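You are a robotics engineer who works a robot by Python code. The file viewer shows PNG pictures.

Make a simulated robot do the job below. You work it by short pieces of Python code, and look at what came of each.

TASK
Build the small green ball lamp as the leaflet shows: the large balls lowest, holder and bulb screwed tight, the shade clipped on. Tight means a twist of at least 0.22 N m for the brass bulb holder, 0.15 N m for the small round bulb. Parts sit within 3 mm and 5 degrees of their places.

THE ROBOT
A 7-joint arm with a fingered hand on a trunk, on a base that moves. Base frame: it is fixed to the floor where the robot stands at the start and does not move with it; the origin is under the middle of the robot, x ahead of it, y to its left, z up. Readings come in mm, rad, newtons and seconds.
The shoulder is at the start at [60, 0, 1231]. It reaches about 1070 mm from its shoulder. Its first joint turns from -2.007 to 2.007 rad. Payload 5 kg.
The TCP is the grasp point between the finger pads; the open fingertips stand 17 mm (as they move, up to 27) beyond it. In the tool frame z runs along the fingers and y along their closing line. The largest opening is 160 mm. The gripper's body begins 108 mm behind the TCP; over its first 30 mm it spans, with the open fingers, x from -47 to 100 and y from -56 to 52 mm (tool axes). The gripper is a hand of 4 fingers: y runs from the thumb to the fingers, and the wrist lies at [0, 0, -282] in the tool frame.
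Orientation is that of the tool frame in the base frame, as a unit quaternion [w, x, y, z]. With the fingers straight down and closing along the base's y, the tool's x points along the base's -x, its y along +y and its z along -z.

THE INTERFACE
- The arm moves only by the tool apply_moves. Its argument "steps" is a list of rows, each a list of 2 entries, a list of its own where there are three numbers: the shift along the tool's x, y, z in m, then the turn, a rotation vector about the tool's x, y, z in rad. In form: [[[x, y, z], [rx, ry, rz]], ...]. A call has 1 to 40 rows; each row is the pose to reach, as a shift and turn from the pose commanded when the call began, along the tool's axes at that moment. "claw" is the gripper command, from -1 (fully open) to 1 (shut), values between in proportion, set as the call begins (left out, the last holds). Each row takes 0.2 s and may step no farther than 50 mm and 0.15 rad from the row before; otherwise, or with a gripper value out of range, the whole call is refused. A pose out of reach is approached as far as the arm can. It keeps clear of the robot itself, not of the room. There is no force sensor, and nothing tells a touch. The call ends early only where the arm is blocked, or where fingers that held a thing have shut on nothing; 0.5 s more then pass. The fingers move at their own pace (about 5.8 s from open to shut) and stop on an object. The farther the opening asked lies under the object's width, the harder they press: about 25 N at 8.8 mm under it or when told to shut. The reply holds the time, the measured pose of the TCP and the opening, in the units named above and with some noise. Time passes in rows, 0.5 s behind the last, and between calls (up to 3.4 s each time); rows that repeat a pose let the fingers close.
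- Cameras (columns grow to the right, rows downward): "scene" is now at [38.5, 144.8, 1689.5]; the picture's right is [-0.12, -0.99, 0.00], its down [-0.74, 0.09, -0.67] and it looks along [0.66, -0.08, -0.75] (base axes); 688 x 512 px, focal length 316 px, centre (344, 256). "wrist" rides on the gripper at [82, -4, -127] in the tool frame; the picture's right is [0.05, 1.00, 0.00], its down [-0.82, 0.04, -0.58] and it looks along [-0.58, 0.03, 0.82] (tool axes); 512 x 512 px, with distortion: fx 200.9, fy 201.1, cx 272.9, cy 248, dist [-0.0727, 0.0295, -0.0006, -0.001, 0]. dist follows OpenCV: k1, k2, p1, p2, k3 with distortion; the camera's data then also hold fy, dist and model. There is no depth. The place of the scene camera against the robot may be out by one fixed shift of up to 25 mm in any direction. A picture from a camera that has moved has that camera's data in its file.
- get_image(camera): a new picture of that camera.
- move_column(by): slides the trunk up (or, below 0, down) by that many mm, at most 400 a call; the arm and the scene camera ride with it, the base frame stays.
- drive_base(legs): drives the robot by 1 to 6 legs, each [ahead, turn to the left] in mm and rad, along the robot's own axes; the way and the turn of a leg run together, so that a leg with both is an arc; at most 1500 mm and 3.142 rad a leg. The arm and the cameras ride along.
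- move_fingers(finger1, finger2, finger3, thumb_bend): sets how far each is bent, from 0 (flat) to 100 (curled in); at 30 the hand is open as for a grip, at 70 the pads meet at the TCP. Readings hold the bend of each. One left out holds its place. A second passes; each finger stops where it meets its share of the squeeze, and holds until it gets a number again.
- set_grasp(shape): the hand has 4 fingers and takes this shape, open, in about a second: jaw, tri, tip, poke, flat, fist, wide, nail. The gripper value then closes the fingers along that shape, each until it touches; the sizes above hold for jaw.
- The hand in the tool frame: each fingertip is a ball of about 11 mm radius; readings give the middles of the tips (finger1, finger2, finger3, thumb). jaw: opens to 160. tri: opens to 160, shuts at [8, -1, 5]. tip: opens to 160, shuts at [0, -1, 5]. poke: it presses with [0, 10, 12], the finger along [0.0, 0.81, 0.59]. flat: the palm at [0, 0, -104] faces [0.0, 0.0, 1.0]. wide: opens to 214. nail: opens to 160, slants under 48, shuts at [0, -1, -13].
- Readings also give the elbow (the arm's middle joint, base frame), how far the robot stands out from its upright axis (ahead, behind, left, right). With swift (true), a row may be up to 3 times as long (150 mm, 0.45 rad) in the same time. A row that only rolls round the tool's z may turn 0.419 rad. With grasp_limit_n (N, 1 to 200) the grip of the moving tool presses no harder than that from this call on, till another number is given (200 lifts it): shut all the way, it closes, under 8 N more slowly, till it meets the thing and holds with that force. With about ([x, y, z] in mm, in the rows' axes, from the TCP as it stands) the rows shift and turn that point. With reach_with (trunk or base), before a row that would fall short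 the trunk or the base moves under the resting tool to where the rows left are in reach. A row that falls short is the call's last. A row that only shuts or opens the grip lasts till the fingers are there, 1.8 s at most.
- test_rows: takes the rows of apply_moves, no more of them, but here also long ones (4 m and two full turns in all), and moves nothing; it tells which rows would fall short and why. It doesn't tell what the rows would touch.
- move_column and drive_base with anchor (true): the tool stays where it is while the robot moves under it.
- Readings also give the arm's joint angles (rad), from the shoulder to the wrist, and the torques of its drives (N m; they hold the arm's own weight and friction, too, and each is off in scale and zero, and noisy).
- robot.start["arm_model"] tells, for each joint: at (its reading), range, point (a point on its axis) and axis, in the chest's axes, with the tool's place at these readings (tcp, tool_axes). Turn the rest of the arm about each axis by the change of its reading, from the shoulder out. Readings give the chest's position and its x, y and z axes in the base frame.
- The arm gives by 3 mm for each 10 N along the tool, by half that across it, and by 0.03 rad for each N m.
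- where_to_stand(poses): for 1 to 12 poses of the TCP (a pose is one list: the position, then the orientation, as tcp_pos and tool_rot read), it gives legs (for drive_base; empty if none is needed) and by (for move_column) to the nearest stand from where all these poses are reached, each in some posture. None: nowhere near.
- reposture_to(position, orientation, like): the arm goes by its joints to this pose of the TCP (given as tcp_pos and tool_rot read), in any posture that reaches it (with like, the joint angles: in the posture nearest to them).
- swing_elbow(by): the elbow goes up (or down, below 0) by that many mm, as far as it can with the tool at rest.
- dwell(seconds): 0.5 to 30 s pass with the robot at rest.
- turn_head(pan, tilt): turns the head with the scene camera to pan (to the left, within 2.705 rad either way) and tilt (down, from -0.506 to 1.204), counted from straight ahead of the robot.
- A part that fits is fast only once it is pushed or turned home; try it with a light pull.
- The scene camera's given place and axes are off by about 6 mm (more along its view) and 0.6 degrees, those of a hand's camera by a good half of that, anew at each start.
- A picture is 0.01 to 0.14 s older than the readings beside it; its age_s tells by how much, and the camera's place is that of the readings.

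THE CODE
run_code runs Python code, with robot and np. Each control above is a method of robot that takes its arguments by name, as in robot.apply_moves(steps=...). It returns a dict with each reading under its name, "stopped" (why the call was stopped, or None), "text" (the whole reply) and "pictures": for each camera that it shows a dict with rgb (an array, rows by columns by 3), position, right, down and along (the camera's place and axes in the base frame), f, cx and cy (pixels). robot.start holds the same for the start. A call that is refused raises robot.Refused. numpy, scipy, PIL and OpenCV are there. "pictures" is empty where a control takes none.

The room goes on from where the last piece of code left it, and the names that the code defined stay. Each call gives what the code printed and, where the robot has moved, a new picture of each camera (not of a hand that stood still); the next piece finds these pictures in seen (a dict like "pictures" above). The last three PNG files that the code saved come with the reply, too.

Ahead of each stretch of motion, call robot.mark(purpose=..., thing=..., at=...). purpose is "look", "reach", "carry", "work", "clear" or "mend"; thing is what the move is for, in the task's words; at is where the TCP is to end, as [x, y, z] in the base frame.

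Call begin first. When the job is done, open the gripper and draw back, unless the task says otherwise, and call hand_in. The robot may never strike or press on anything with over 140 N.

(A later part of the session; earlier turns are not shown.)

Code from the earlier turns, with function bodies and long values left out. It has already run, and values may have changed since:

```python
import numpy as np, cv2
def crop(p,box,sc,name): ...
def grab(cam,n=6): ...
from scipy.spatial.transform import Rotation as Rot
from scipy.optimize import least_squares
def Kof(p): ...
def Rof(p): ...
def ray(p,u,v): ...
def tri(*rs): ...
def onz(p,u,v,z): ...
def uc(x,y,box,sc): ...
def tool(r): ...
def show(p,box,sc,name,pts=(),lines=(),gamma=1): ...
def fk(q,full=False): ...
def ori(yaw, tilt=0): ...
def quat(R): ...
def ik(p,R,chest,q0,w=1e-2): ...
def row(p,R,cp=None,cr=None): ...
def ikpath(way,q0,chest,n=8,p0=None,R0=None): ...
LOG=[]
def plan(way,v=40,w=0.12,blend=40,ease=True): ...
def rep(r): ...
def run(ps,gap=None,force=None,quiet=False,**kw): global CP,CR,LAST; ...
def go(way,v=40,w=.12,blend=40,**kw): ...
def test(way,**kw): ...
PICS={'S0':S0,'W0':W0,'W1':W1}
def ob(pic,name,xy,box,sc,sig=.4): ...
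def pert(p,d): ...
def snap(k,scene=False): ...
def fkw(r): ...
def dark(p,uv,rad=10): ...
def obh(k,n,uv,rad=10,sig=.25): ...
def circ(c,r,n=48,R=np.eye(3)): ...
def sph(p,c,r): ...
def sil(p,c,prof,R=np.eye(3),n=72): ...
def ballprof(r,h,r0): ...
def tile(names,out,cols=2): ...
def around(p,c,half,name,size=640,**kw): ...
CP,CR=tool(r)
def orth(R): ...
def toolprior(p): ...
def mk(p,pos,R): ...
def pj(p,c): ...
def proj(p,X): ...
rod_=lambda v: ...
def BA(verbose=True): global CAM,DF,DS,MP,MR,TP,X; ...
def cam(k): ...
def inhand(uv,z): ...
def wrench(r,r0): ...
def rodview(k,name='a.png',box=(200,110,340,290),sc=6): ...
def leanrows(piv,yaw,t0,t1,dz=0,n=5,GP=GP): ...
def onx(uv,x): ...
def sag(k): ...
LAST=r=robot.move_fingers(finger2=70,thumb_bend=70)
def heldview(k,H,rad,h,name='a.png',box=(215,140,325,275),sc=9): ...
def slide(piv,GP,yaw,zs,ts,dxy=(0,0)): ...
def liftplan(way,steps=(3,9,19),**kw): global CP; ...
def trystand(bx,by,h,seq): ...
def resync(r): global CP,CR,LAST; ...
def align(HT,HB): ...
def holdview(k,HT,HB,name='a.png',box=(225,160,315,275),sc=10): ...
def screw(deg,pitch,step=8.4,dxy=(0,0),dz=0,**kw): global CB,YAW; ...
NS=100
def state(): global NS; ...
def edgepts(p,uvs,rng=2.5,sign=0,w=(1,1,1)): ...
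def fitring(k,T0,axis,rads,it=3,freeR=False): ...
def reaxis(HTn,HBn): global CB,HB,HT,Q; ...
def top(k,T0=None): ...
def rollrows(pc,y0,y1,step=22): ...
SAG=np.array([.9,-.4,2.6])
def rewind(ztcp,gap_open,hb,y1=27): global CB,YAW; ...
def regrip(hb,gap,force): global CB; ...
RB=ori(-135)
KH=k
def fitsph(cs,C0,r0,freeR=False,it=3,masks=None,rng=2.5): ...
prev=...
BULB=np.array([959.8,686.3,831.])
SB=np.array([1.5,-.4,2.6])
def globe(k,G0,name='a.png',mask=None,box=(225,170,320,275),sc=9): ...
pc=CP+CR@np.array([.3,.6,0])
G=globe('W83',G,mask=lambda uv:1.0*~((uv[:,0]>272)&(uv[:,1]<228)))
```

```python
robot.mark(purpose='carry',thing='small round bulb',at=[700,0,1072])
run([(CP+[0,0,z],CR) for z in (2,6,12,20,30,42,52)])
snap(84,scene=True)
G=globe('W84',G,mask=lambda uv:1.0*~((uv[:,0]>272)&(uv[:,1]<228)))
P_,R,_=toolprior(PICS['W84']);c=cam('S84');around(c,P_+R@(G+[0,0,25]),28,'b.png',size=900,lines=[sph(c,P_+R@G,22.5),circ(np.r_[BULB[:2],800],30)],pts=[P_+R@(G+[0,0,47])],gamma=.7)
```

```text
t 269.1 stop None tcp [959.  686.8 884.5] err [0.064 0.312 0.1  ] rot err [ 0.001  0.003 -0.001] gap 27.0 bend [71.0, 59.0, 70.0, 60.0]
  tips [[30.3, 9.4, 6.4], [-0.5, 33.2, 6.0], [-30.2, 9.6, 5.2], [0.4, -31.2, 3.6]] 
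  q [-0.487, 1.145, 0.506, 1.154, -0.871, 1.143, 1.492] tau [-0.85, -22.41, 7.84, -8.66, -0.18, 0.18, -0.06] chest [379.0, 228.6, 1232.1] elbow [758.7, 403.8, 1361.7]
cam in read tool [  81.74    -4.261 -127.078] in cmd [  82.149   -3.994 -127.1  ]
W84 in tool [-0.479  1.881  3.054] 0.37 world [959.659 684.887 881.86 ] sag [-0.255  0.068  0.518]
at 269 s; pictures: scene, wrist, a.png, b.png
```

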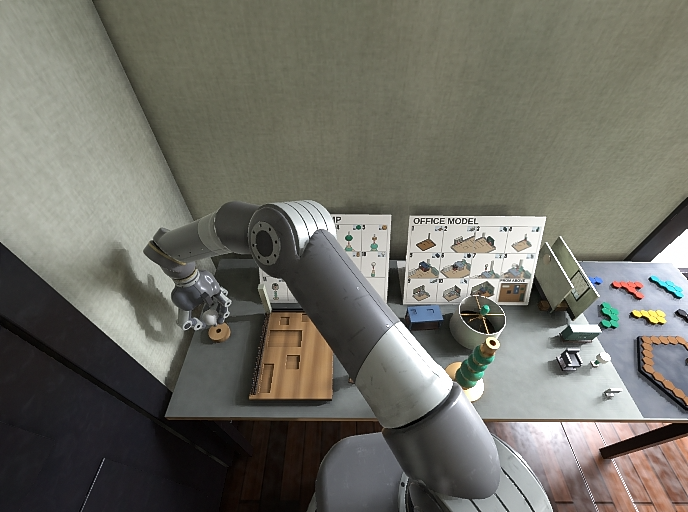

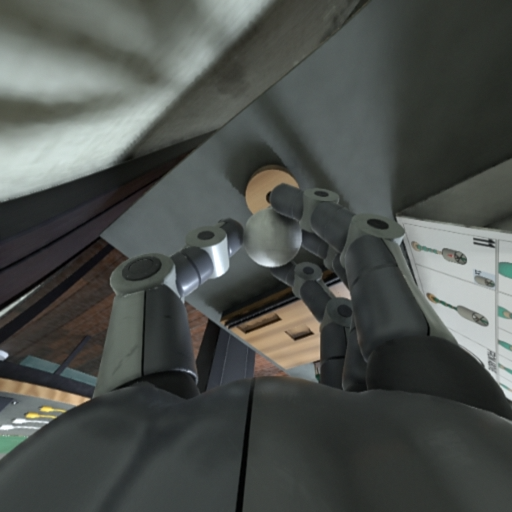

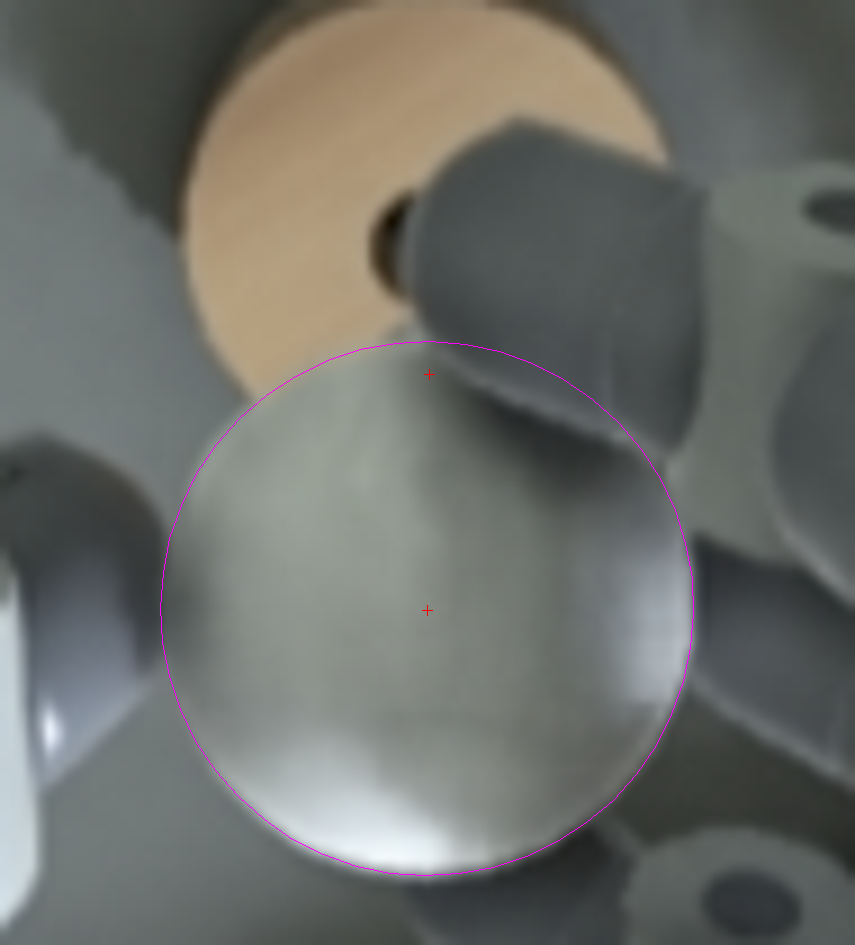

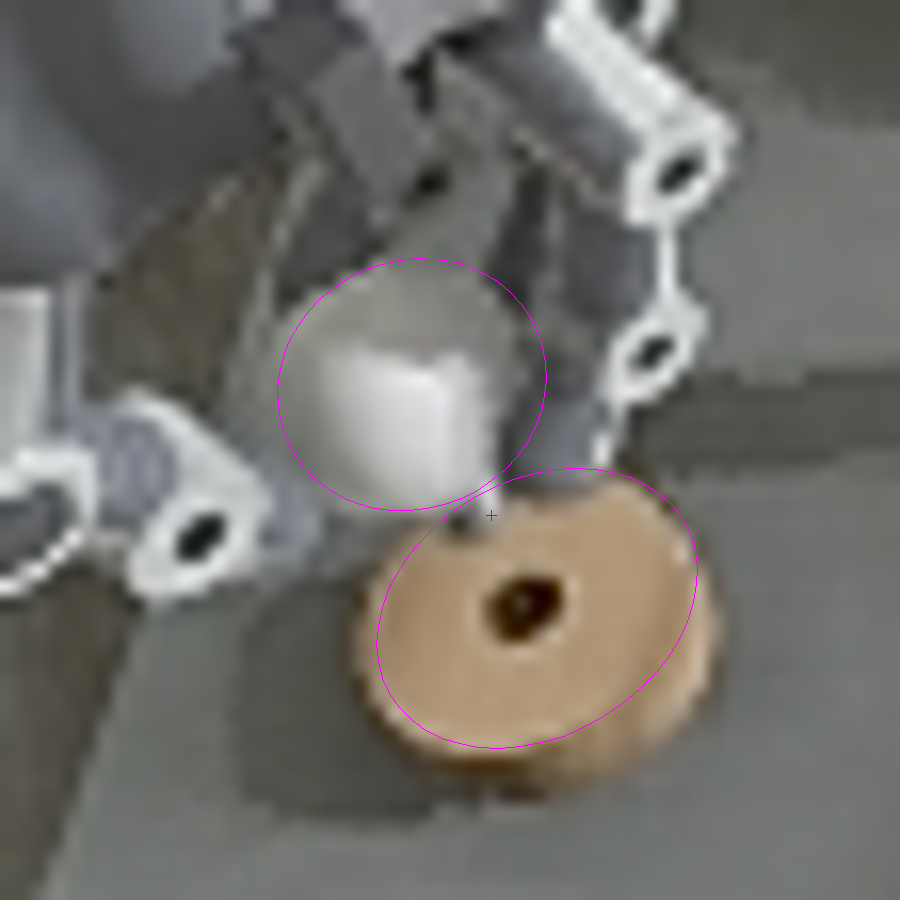

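```python
HT=np.array([-.3,1.87,3.0]);HB=np.array([.3,.7,50.5]);Q=align(HT,HB);YAW=27
RL=ori(YAW)@Q;AX1=np.array([699.6,.8])
pl=np.r_[AX1,1029.5+24]-RL@HB-SAG
way=[(np.r_[CP[:2]+[-10,-20],1040],ori(-125)),(pl+[4,12,35],ori(22)@Q),(pl,RL)]
test(way,v=40,w=.135,blend=45)
go(way,v=40,w=.135,blend=45)
snap(85,scene=True)
MSK=lambda uv:1.0*~((uv[:,0]>268)&(uv[:,1]<228))
G=globe('W85',G,mask=MSK,name=None)
def bview(k,G,B,Hc,name='a.png',box=(235,160,310,245),sc=12):
    P_,R,_=toolprior(PICS[k]);c=cam(k);Hc=np.array(Hc,float)
    show(c,box,sc,name,lines=[sph(c,P_+R@G,22.5),circ(P_+R@B,7),circ(Hc,7.3),circ(Hc,14.9),circ(Hc-[0,0,31],17.3)],gamma=.8);print('stem end',P_+R@B)
bview('W85',G,HB,np.r_[AX1,1029.5])
P_,R,_=toolprior(PICS['W85']);c=cam('S85');around(c,P_+R@(G+[0,0,35]),32,'b.png',size=900,lines=[sph(c,P_+R@G,22.5),circ(P_+R@HB,7),circ(np.r_[AX1,1029.5],14.9)],gamma=.7)
```

```text
every row is in reach
t 276.6 stop None tcp [ 701.9   -1.7 1105.2] err [ 2.619 -1.015  3.833] rot err [-0.001  0.     0.001] gap 26.8 bend [71.0, 59.0, 70.0, 60.0]
  tips [[30.3, 9.4, 6.4], [-0.5, 33.2, 6.0], [-30.1, 11.5, 6.3], [0.4, -31.2, 3.6]] 
  q [-0.487, -0.037, -1.171, 2.314, -0.286, 1.005, -3.018] tau [0.06, -2.09, 0.63, -8.87, -0.14, 0.1, -0.04] chest [378.3, 229.5, 1231.8] elbow [455.4, 193.8, 1617.9]
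cam in read tool [  83.48    -4.838 -127.956] in cmd [  81.459   -6.847 -131.88 ]
W85 in tool [0.046 2.003 3.014] 0.58 world [ 700.351   -0.135 1102.547] sag [ 2.021 -1.293  4.147]
stem end [ 700.771   -0.137 1055.045]
at 277 s; pictures: scene, wrist, a.png, b.png
```

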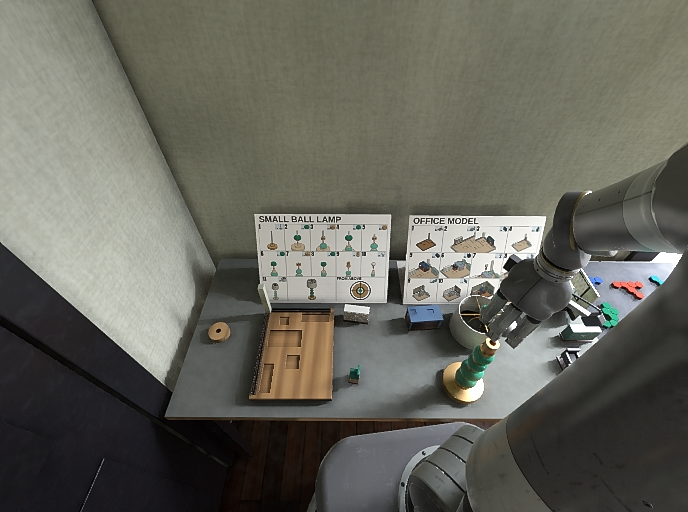

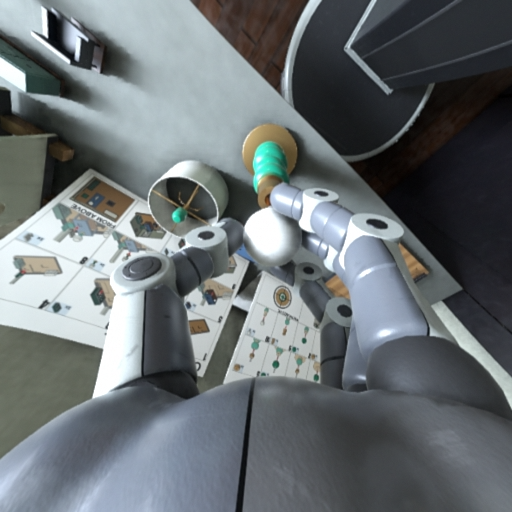

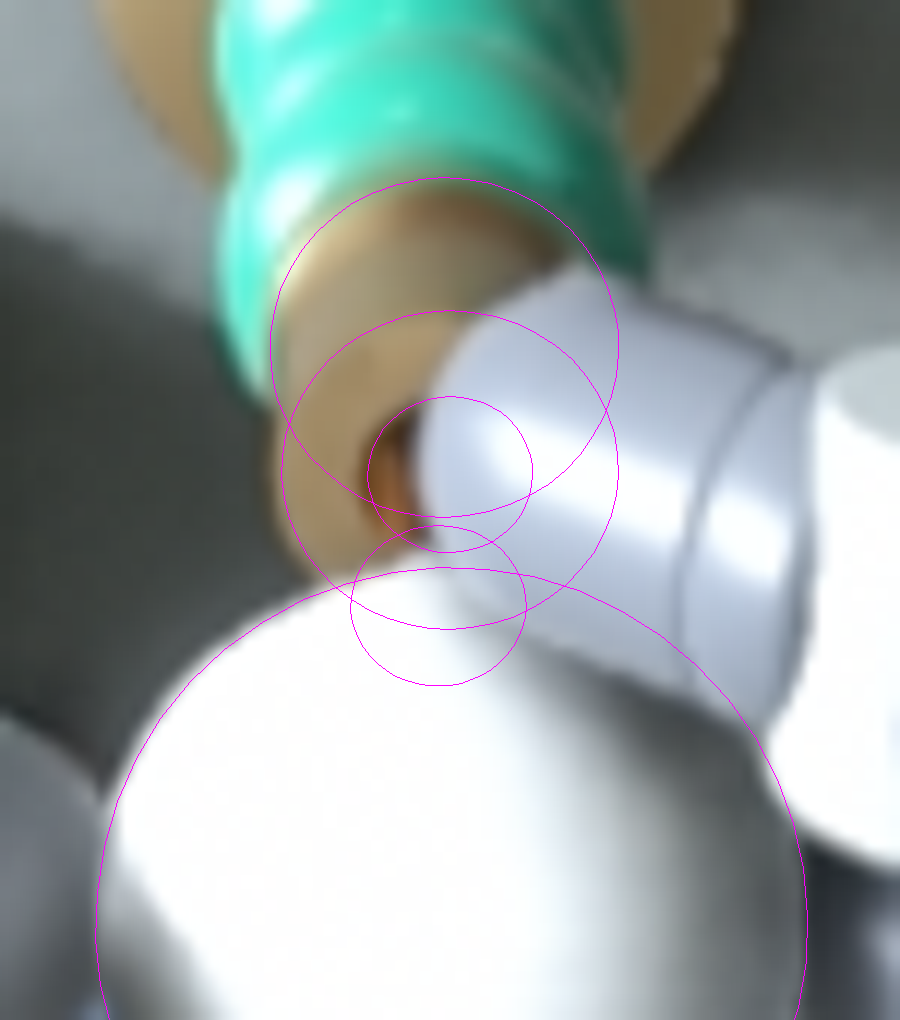

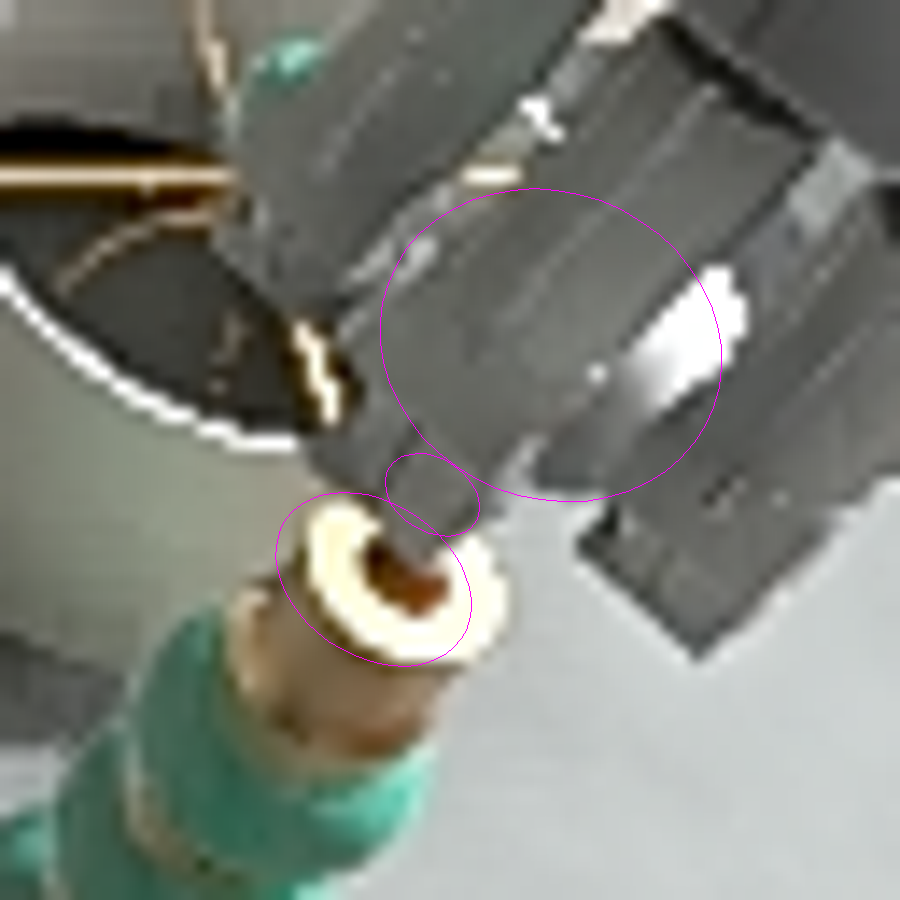

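```python
go([(CP+[-.9,.4,-22.5],CR)],v=9)
k=state();bview(k,G,HB,np.r_[AX1,1029.5],box=(235,125,310,235),sc=10)
def lampview(k,ax,name='b.png',box=(232,118,312,222),sc=10,extra=()):
    c=cam(k);ax=np.array(ax,float)
    show(c,box,sc,name,lines=[circ(np.r_[ax,X['rodfoot'][2]-12],55),sil(c,np.r_[ax,970.6],ballprof(24,28,13)),circ(np.r_[ax,998.5],17.3),circ(np.r_[ax,1029.5],14.9)]+list(extra),gamma=.8)
lampview(k,AX1);lampview('W85',AX1,'c.png');print(X['rodfoot'])
```

```text
t 278.0 stop None tcp [ 700.7   -0.  1081.9] err [2.319 0.285 3.033] rot err [-0.002 -0.002 -0.001] gap 26.6 bend [70.0, 59.0, 70.0, 60.0]
  tips [[30.3, 9.4, 6.4], [-0.5, 33.2, 6.0], [-30.1, 11.5, 6.3], [0.4, -31.2, 3.6]] 
  q [-1.108, -0.127, -1.758, 2.342, -0.391, 0.932, -2.871] tau [0.07, 4.37, 1.79, -8.86, 0.0, 0.18, 0.03] chest [378.7, 229.8, 1232.0] elbow [449.1, 156.6, 1614.2]
W133 t 278.0 yaw 27 B [ 700.3    1.  1032. ] sag [ 2.5 -0.5  3.6] F [  1.5   0.1 -12.2] tau [0.07, 4.37, 1.79, -8.86, 0.0, 0.18, 0.03] q7 -2.871 twist err -0.0 tips [-0.5, 33.2, 6.0] [0.4, -31.2, 3.6]
stem end [ 700.34     1.019 1032.   ]
[698.627  -0.62  812.453]
at 278 s; pictures: scene, wrist, a.png, b.png, c.png
```

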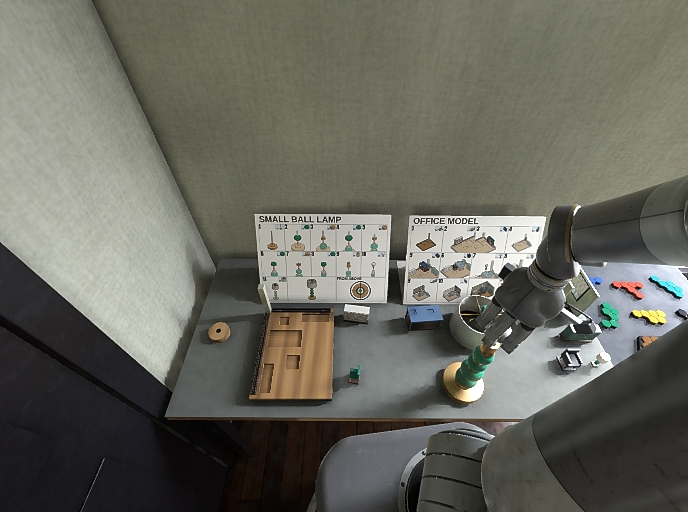

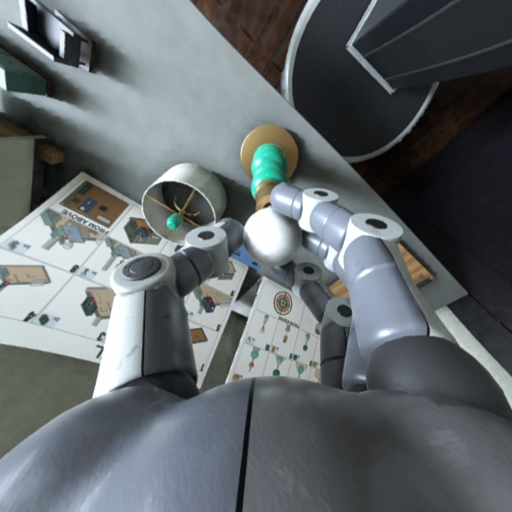

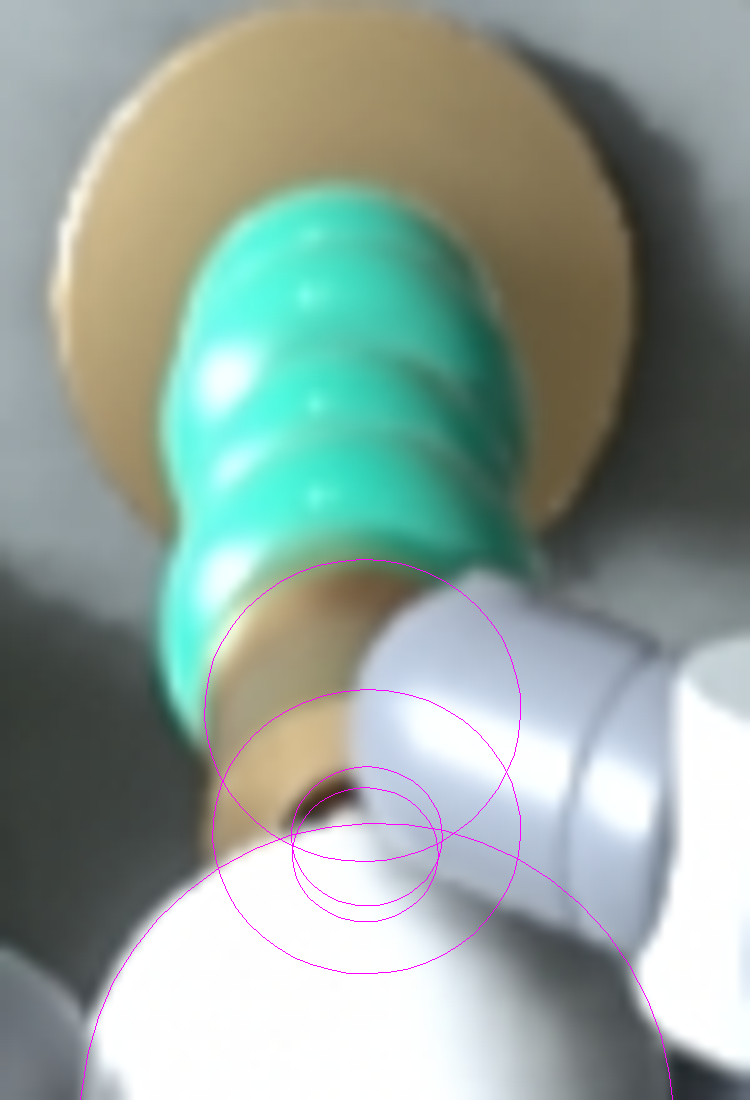

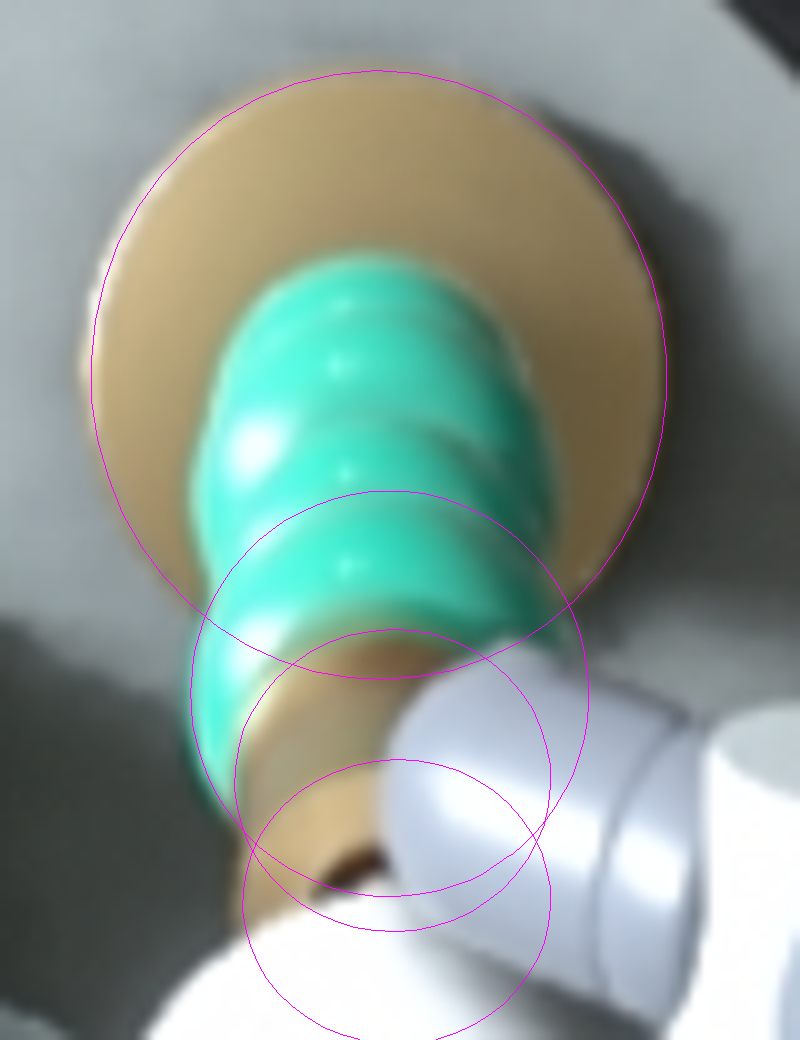

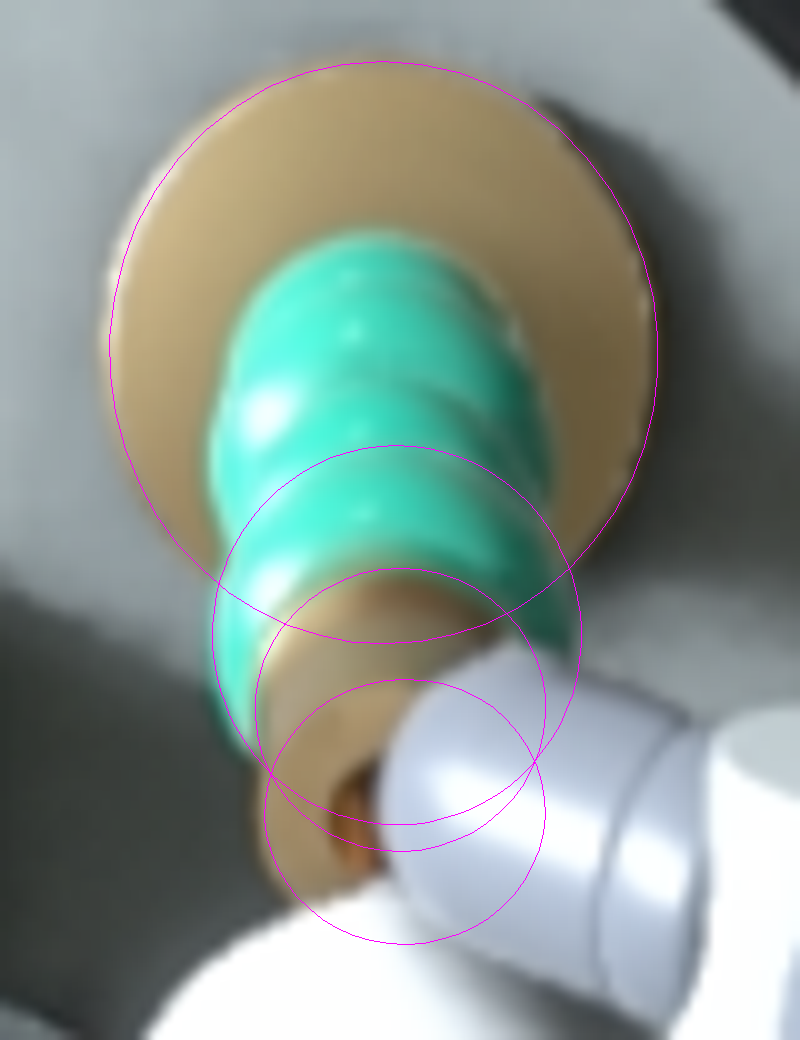

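```python
def gfeat(q):
    p,R,pts,axs=fk(np.array(q),True);pts=np.array(pts)/1000;axs=np.array(axs);g=np.array([0,0,9.81]);F=np.zeros((7,28))
    for j in range(7):
        e1=axs[j];e2=axs[j+1] if j<6 else R[:,0];E=[e1,e2,np.cross(e1,e2)]
        for i in range(j+1):
            F[i,4*j]=axs[i]@np.cross(pts[j]-pts[i],g)
            for m in range(3): F[i,4*j+1+m]=axs[i]@np.cross(E[m]*.1,g)
    return F
DAT=[r for _,_,r in LOG if r['t']<178 or r['t']>257 or r['finger_gap']>40]
FF=np.array([gfeat(r['joint angles']) for r in DAT]);TT=np.array([r['joint torques'] for r in DAT]);SG=np.array([.5,.6,.5,.4,.1,.12,.05])
def gres(x): return np.r_[(((FF@x[:28])*(1+x[28:35])+x[35:]-TT)/SG).ravel(),x[:28]*.02,x[28:35]/.05]
GX=least_squares(gres,np.zeros(42),loss='soft_l1').x
print('scale',GX[28:35],'zero',GX[35:],'res',((FF@GX[:28])*(1+GX[28:35])+GX[35:]-TT).std(0))
def force(r): return wrench(r,{'joint torques':(gfeat(r['joint angles'])@GX[:28])*(1+GX[28:35])+GX[35:]})
print(np.array([force(r) for _,_,r in LOG[-12:]]).round(1))
def state():
    global NS
    NS+=1;k='W%d'%NS;PICS[k]=p=grab('wrist',3);p.update(CP=CP.copy(),CR=CR.copy(),r=LAST)
    P_,R,_=toolprior(p);r=LAST
    print(k,'t',r['t'],'yaw',round(YAW),'B',(P_+R@HB).round(1),'sag',(P_-CP).round(1),'F',force(r).round(1),'tau7',r['joint torques'][6],'q',r['joint angles'],'twist err',round(Rot.from_matrix(R@CR.T).as_rotvec()[2],3),'tips',r['fingertips'])
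    return k
run([(CP+[.3,-.6,-1],CR),(CP+[.3,-.6,-3],CR),(CP+[.3,-.6,-5],CR),(CP+[.3,-.6,-7],CR)],quiet=True)
k=state();G=globe(k,G,mask=MSK,name=None);bview(k,G,HB,np.r_[AX1,1029.5],box=(235,165,310,275),sc=10)
```

```text
scale [-0.    -0.295  0.286 -0.063  0.001  0.007  0.001] zero [-0.606  2.739 -0.473  1.149 -0.101 -0.149  0.018] res [0.466 0.655 0.618 0.509 0.072 0.166 0.046]
[[ 0.9 -1.2  1.2]
 [ 2.9 -1.   0.4]
 [ 2.5 -0.9  2.1]
 [ 2.8  0.5  4.2]
 [ 2.3  0.1  5.8]
 [-0.3 -0.1  0.6]
 [-0.1  0.   0.9]
 [-0.2 -0.1  0.2]
 [ 0.1 -0.1 -0. ]
 [ 0.1  0.2 -0.1]
 [-0.1  0.3  0.9]
 [-0.2 -0.1 -0.6]]
W134 t 279.2 yaw 27 B [ 699.6   -0.1 1024.5] sag [ 1.4 -1.   3.1] F [-0.5 -0.1  1.2] tau7 -0.02 q [-1.155, -0.161, -1.796, 2.349, -0.435, 0.911, -2.82] twist err -0.0 tips [[30.3, 9.4, 6.4], [0.4, 31.6, 5.8], [-30.0, 10.6, 7.1], [0.4, -31.2, 3.6]]
W134 in tool [0.146 2.021 3.082] 0.57 world [ 699.055   -0.061 1071.917] sag [ 1.418 -0.989  3.087]
stem end [ 699.569   -0.096 1024.483]
at 279 s; pictures: scene, wrist, a.png
```

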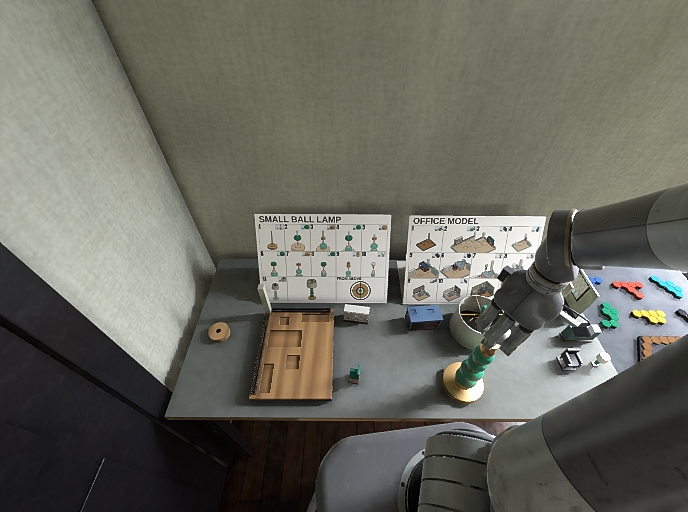

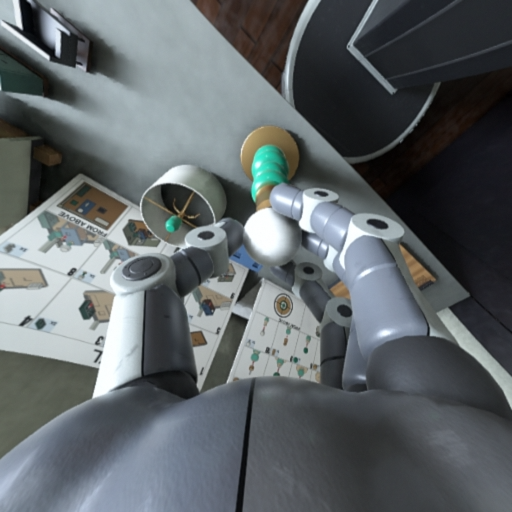

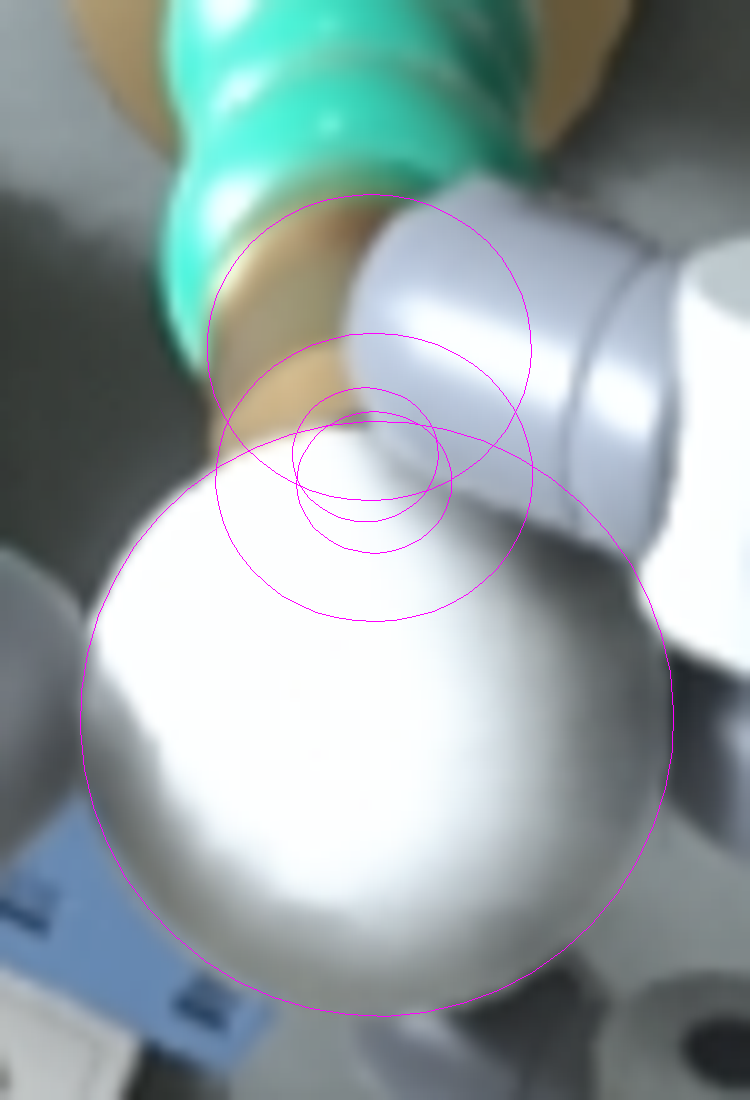

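```python
run([(CP+[.3,.1,-1.3],CR),(CP+[.5,.2,-2.7],CR),(CP+[.5,.2,-4],CR)],quiet=True)
k=state();G=globe(k,G,mask=MSK,name=None);bview(k,G,HB,np.r_[AX1,1029.5],box=(235,165,310,275),sc=7)
```

```text
W135 t 280.3 yaw 27 B [ 699.7    0.3 1022. ] sag [ 1.  -0.8  4.6] F [-0.5 -1.1  2.2] tau7 -0.01 q [-1.173, -0.173, -1.81, 2.353, -0.449, 0.902, -2.8] twist err 0.0 tips [[29.9, 7.5, 6.6], [0.4, 31.6, 5.8], [-29.9, 10.1, 6.2], [0.4, -31.2, 3.6]]
W135 in tool [0.202 1.986 2.772] 0.65 world [ 699.125    0.285 1069.72 ] sag [ 1.021 -0.778  4.583]
stem end [ 699.71     0.296 1021.978]
at 280 s; pictures: scene, wrist, a.png
```

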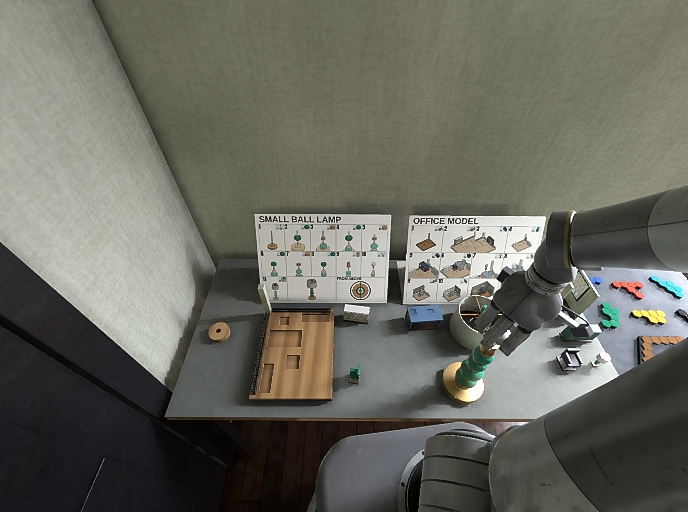

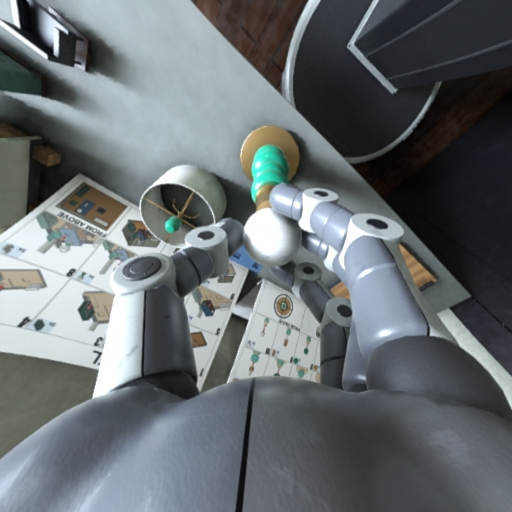

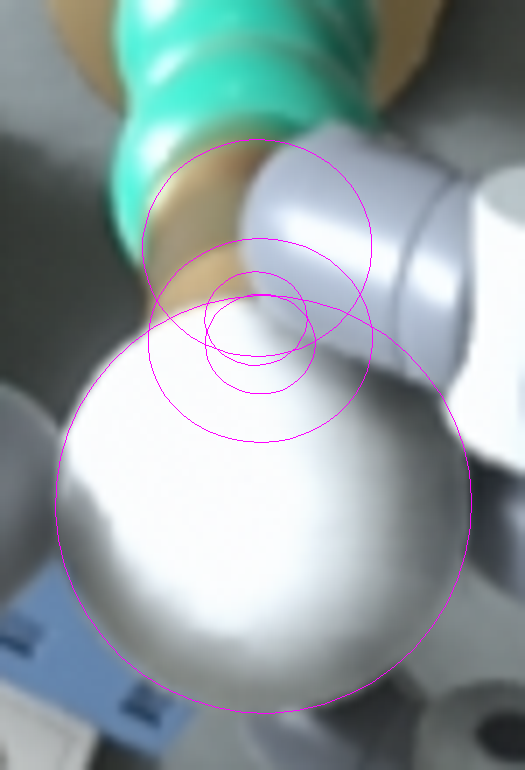

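```python
robot.mark(purpose='work',thing='small round bulb',at=[700,0,1064])
CB=CP+CR@HB
def bstate(name='a.png'):
    global G
    k=state();G=globe(k,G,mask=MSK,name=None);bview(k,G,HB,np.r_[AX1,1029.5],name=name,box=(235,125,310,275),sc=6);return k
r=screw(108,2.8,dz=-.4,force=10);k=bstate()
```

```text
W136 t 283.3 yaw -81 B [ 700.3    0.3 1020.7] sag [ 1.8 -0.7  4.5] F [ 1.7 -3.1  3.7] tau7 0.03 q [-1.271, -0.035, -1.95, 2.395, -0.253, 0.824, -1.054] twist err -0.004 tips [[29.9, 7.5, 6.6], [0.4, 31.6, 5.8], [-29.8, 10.6, 7.7], [0.2, -31.6, 4.5]]
W136 in tool [-0.704  2.142  2.937] 0.43 world [ 700.683    0.108 1068.292] sag [ 1.759 -0.719  4.542]
stem end [ 700.264    0.324 1020.699]
at 283 s; pictures: scene, wrist, a.png
```

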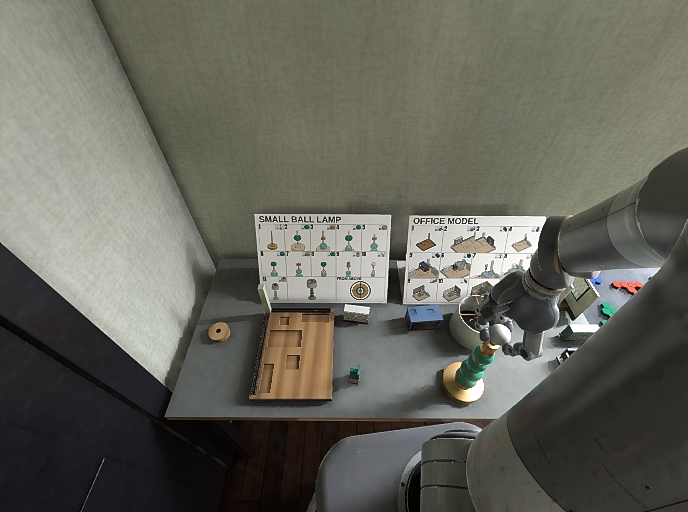

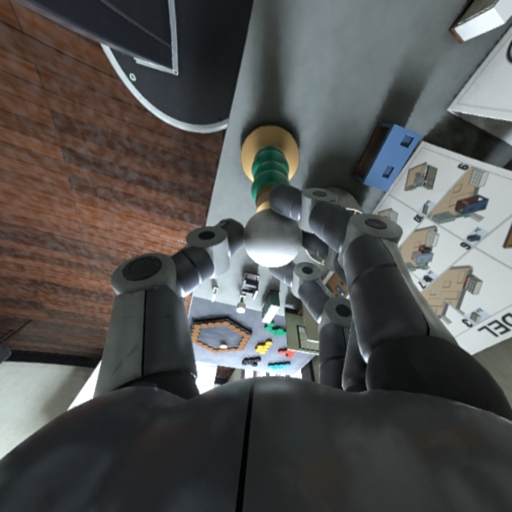

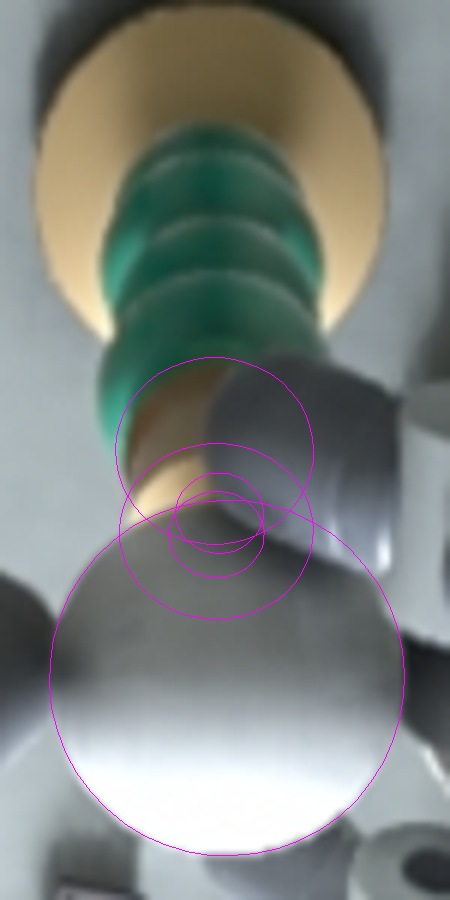

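```python
def fitaxis(k,fn,ax0,mask,it=3):
    c=cam(k);ax=np.array(ax0,float)
    for _ in range(it):
        E_=edgepts(c,proj(c,fn(c,ax)),2.5);E_[:,4]*=mask(E_[:,:2])
        o=least_squares(lambda x:((proj(c,fn(c,x))-E_[:,:2])*E_[:,2:4]).sum(1)*np.minimum(E_[:,4]/1.5,1),ax,loss='soft_l1',f_scale=.2);ax=o.x
    return ax,np.std(o.fun).round(2)
def basefit(k):
    c=cam(k);v0=proj(c,np.r_[AX1,800.5])[0][1]
    return fitaxis(k,lambda c,a:circ(np.r_[a,800.5],55.5,60)[:-1],AX1,lambda uv:1.0*(uv[:,1]<v0+20))
for kk in ['W128','W131',KH,'W85','W133','W134','W135','W136']: print(kk,basefit(kk))
lampview(k,AX1)
PICS['S86']=grab('scene',5);c=cam('S86');around(c,np.r_[AX1,1040],30,'c.png',size=900,gamma=.8)
```

```text
W128 (array([700.03,   1.16]), np.float64(0.63))
W131 (array([699.275,   2.484]), np.float64(0.54))
W132 (array([699.317,   2.587]), np.float64(0.71))
W85 (array([699.977,  -0.236]), np.float64(0.57))
W133 (array([700.165,   0.029]), np.float64(0.49))
W134 (array([700.109,  -0.013]), np.float64(0.44))
W135 (array([699.667,   0.26 ]), np.float64(0.4))
W136 (array([701.168,   0.161]), np.float64(0.43))
at 283 s; pictures: b.png, c.png
```

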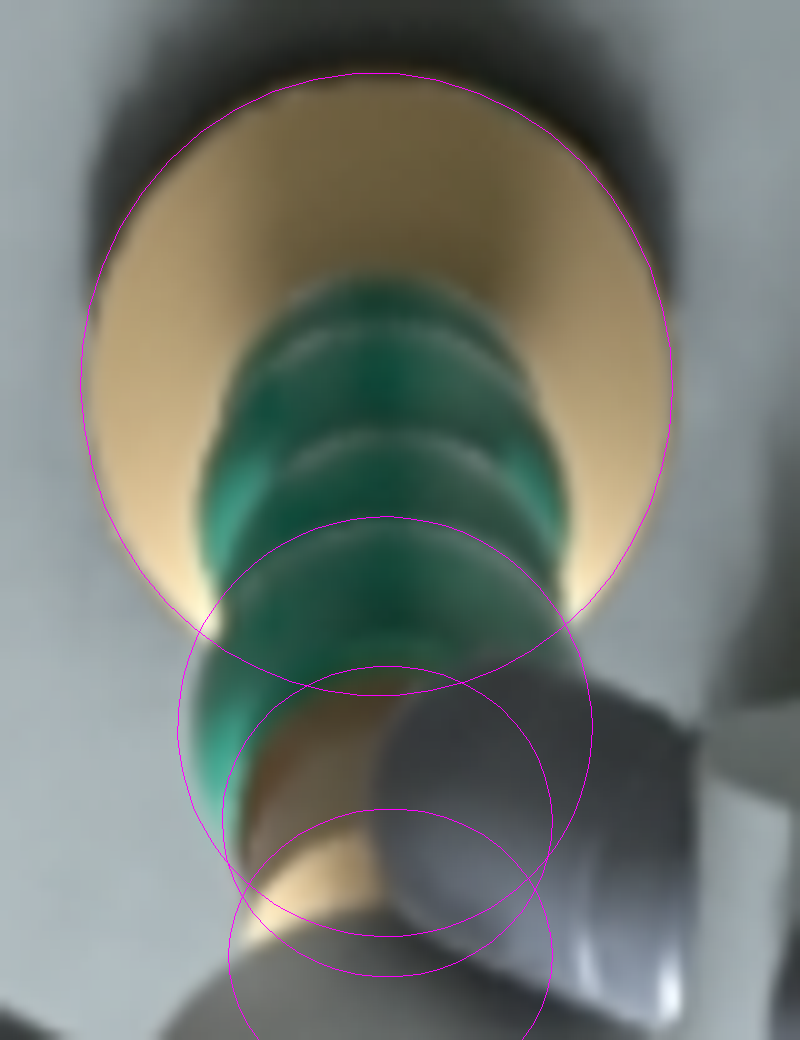

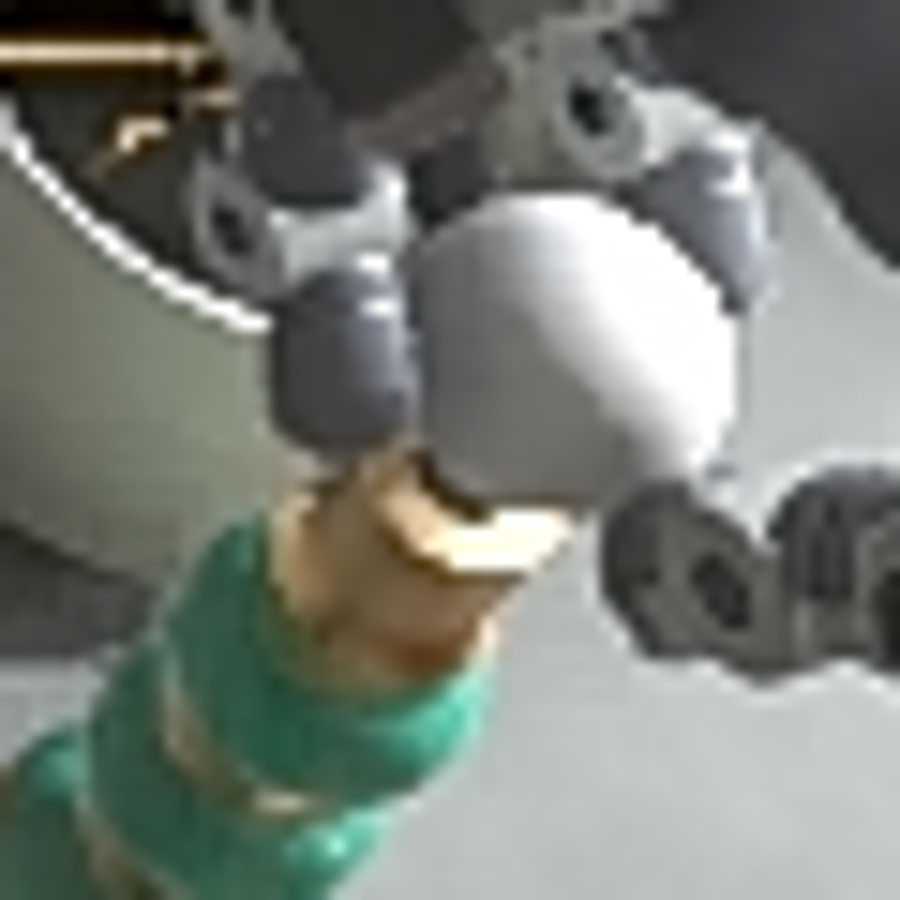

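```python
r=screw(108,2.8,dxy=(.2,-.6));k=bstate('a.png');print(basefit(k))
if r['joint torques'][6]<.12:
    r=screw(108,2.8);k=bstate('b.png');print(basefit(k))
```

```text
W137 t 286.2 yaw -189 B [ 699.8    0.1 1019.1] sag [ 0.9 -0.5  3.8] F [ 1.3 -0.1  4.6] tau7 0.08 q [-1.464, -0.065, -2.1, 2.375, -0.346, 0.857, 0.927] twist err -0.004 tips [[29.9, 7.5, 6.6], [0.4, 31.6, 5.8], [-30.3, 9.3, 6.8], [0.2, -31.6, 4.5]]
W137 in tool [0.461 2.117 1.737] 0.6 world [ 700.448   -0.268 1067.882] sag [ 0.921 -0.535  3.787]
stem end [ 699.808    0.125 1019.104]
(array([699.889,  -0.295]), np.float64(0.45))
W138 t 289.1 yaw -297 B [ 700.7   -0.7 1018.3] sag [ 1.8 -1.1  3.8] F [-0.  -2.8  4.7] tau7 0.07 q [-1.539, -0.098, -2.192, 2.347, -0.344, 0.89, 2.777] twist err -0.007 tips [[29.9, 7.5, 6.6], [0.4, 31.6, 5.8], [-30.3, 9.3, 6.8], [0.2, -31.6, 4.5]]
W138 in tool [0.959 2.384 1.278] 0.63 world [ 699.627   -1.377 1067.542] sag [ 1.825 -1.064  3.828]
stem end [ 700.664   -0.654 1018.303]
(array([700.771,   0.082]), np.float64(0.61))
at 289 s; pictures: scene, wrist, a.png, b.png
```

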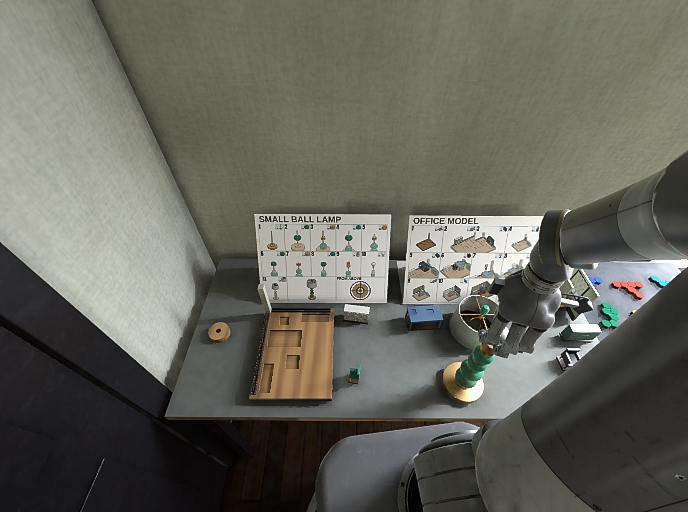

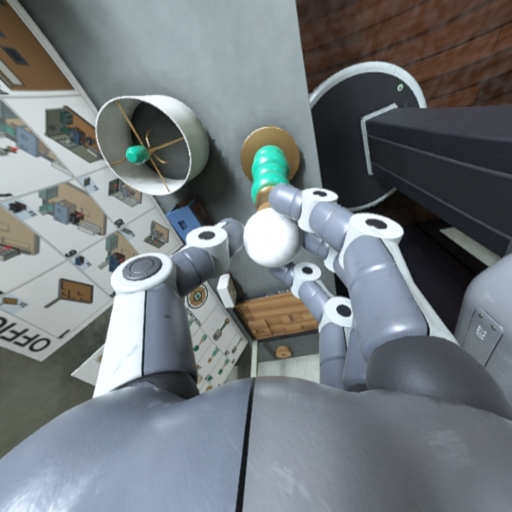

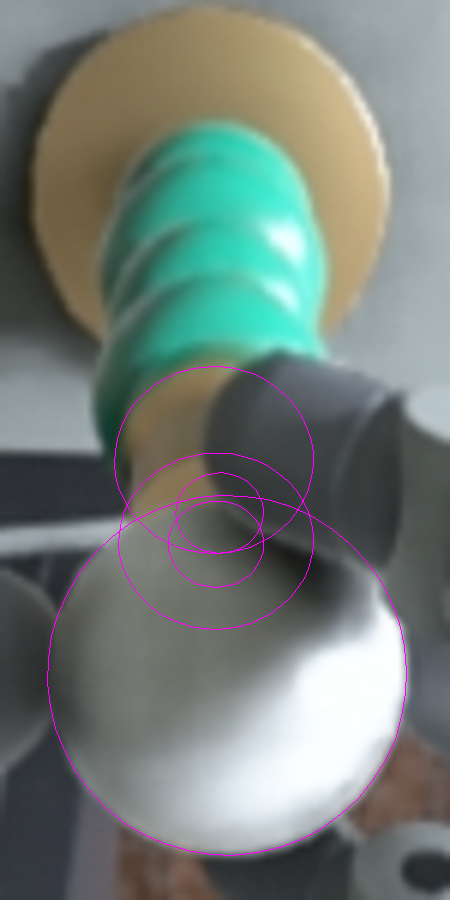

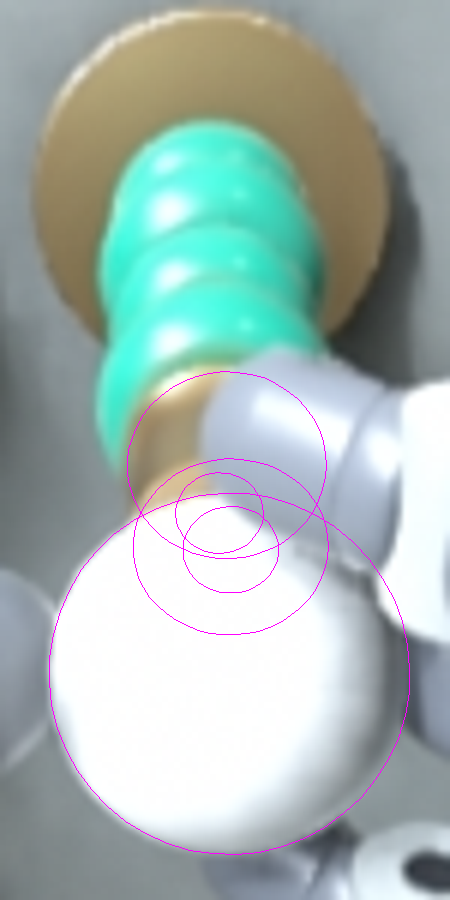

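```python
AX0=np.array([700.3,0.0]);SAG=np.array([1.4,-.8,3.0])
def rewind2(zglobe,y1=27,gap=58,hb=(0,1.6)):
    global YAW,CB,Q,HT,HB
    pc=np.r_[AX0,zglobe+3.5]-SAG-ori(y1)@np.r_[hb,0]
    run([(CP,CR),(pc,ori(YAW+6))]+rollrows(pc,YAW+6,y1),gap=gap,quiet=True);YAW=y1
    reaxis(np.r_[hb,3.5],np.r_[hb,51])
rewind2(1067.3)
k=state();G=globe(k,np.array([0,1.6,3.5]));print(basefit(k))
```

```text
W139 t 294.0 yaw 27 B [ 699.3    1.  1019.3] sag [0.3 0.4 2.5] F [-0.4  0.   1.8] tau7 0.02 q [-1.056, -0.309, -1.623, 2.37, -0.686, 0.937, -2.58] twist err 0.002 tips [[30.0, 39.8, 7.2], [0.6, 40.2, 5.6], [-30.2, 40.2, 6.3], [0.4, -41.8, 4.2]]
W139 in tool [-0.064  0.785  3.852] 0.47 world [ 699.646    0.462 1066.461] sag [0.316 0.369 2.515]
(array([699.668,   0.253]), np.float64(0.34))
at 294 s; pictures: scene, wrist, a.png
```

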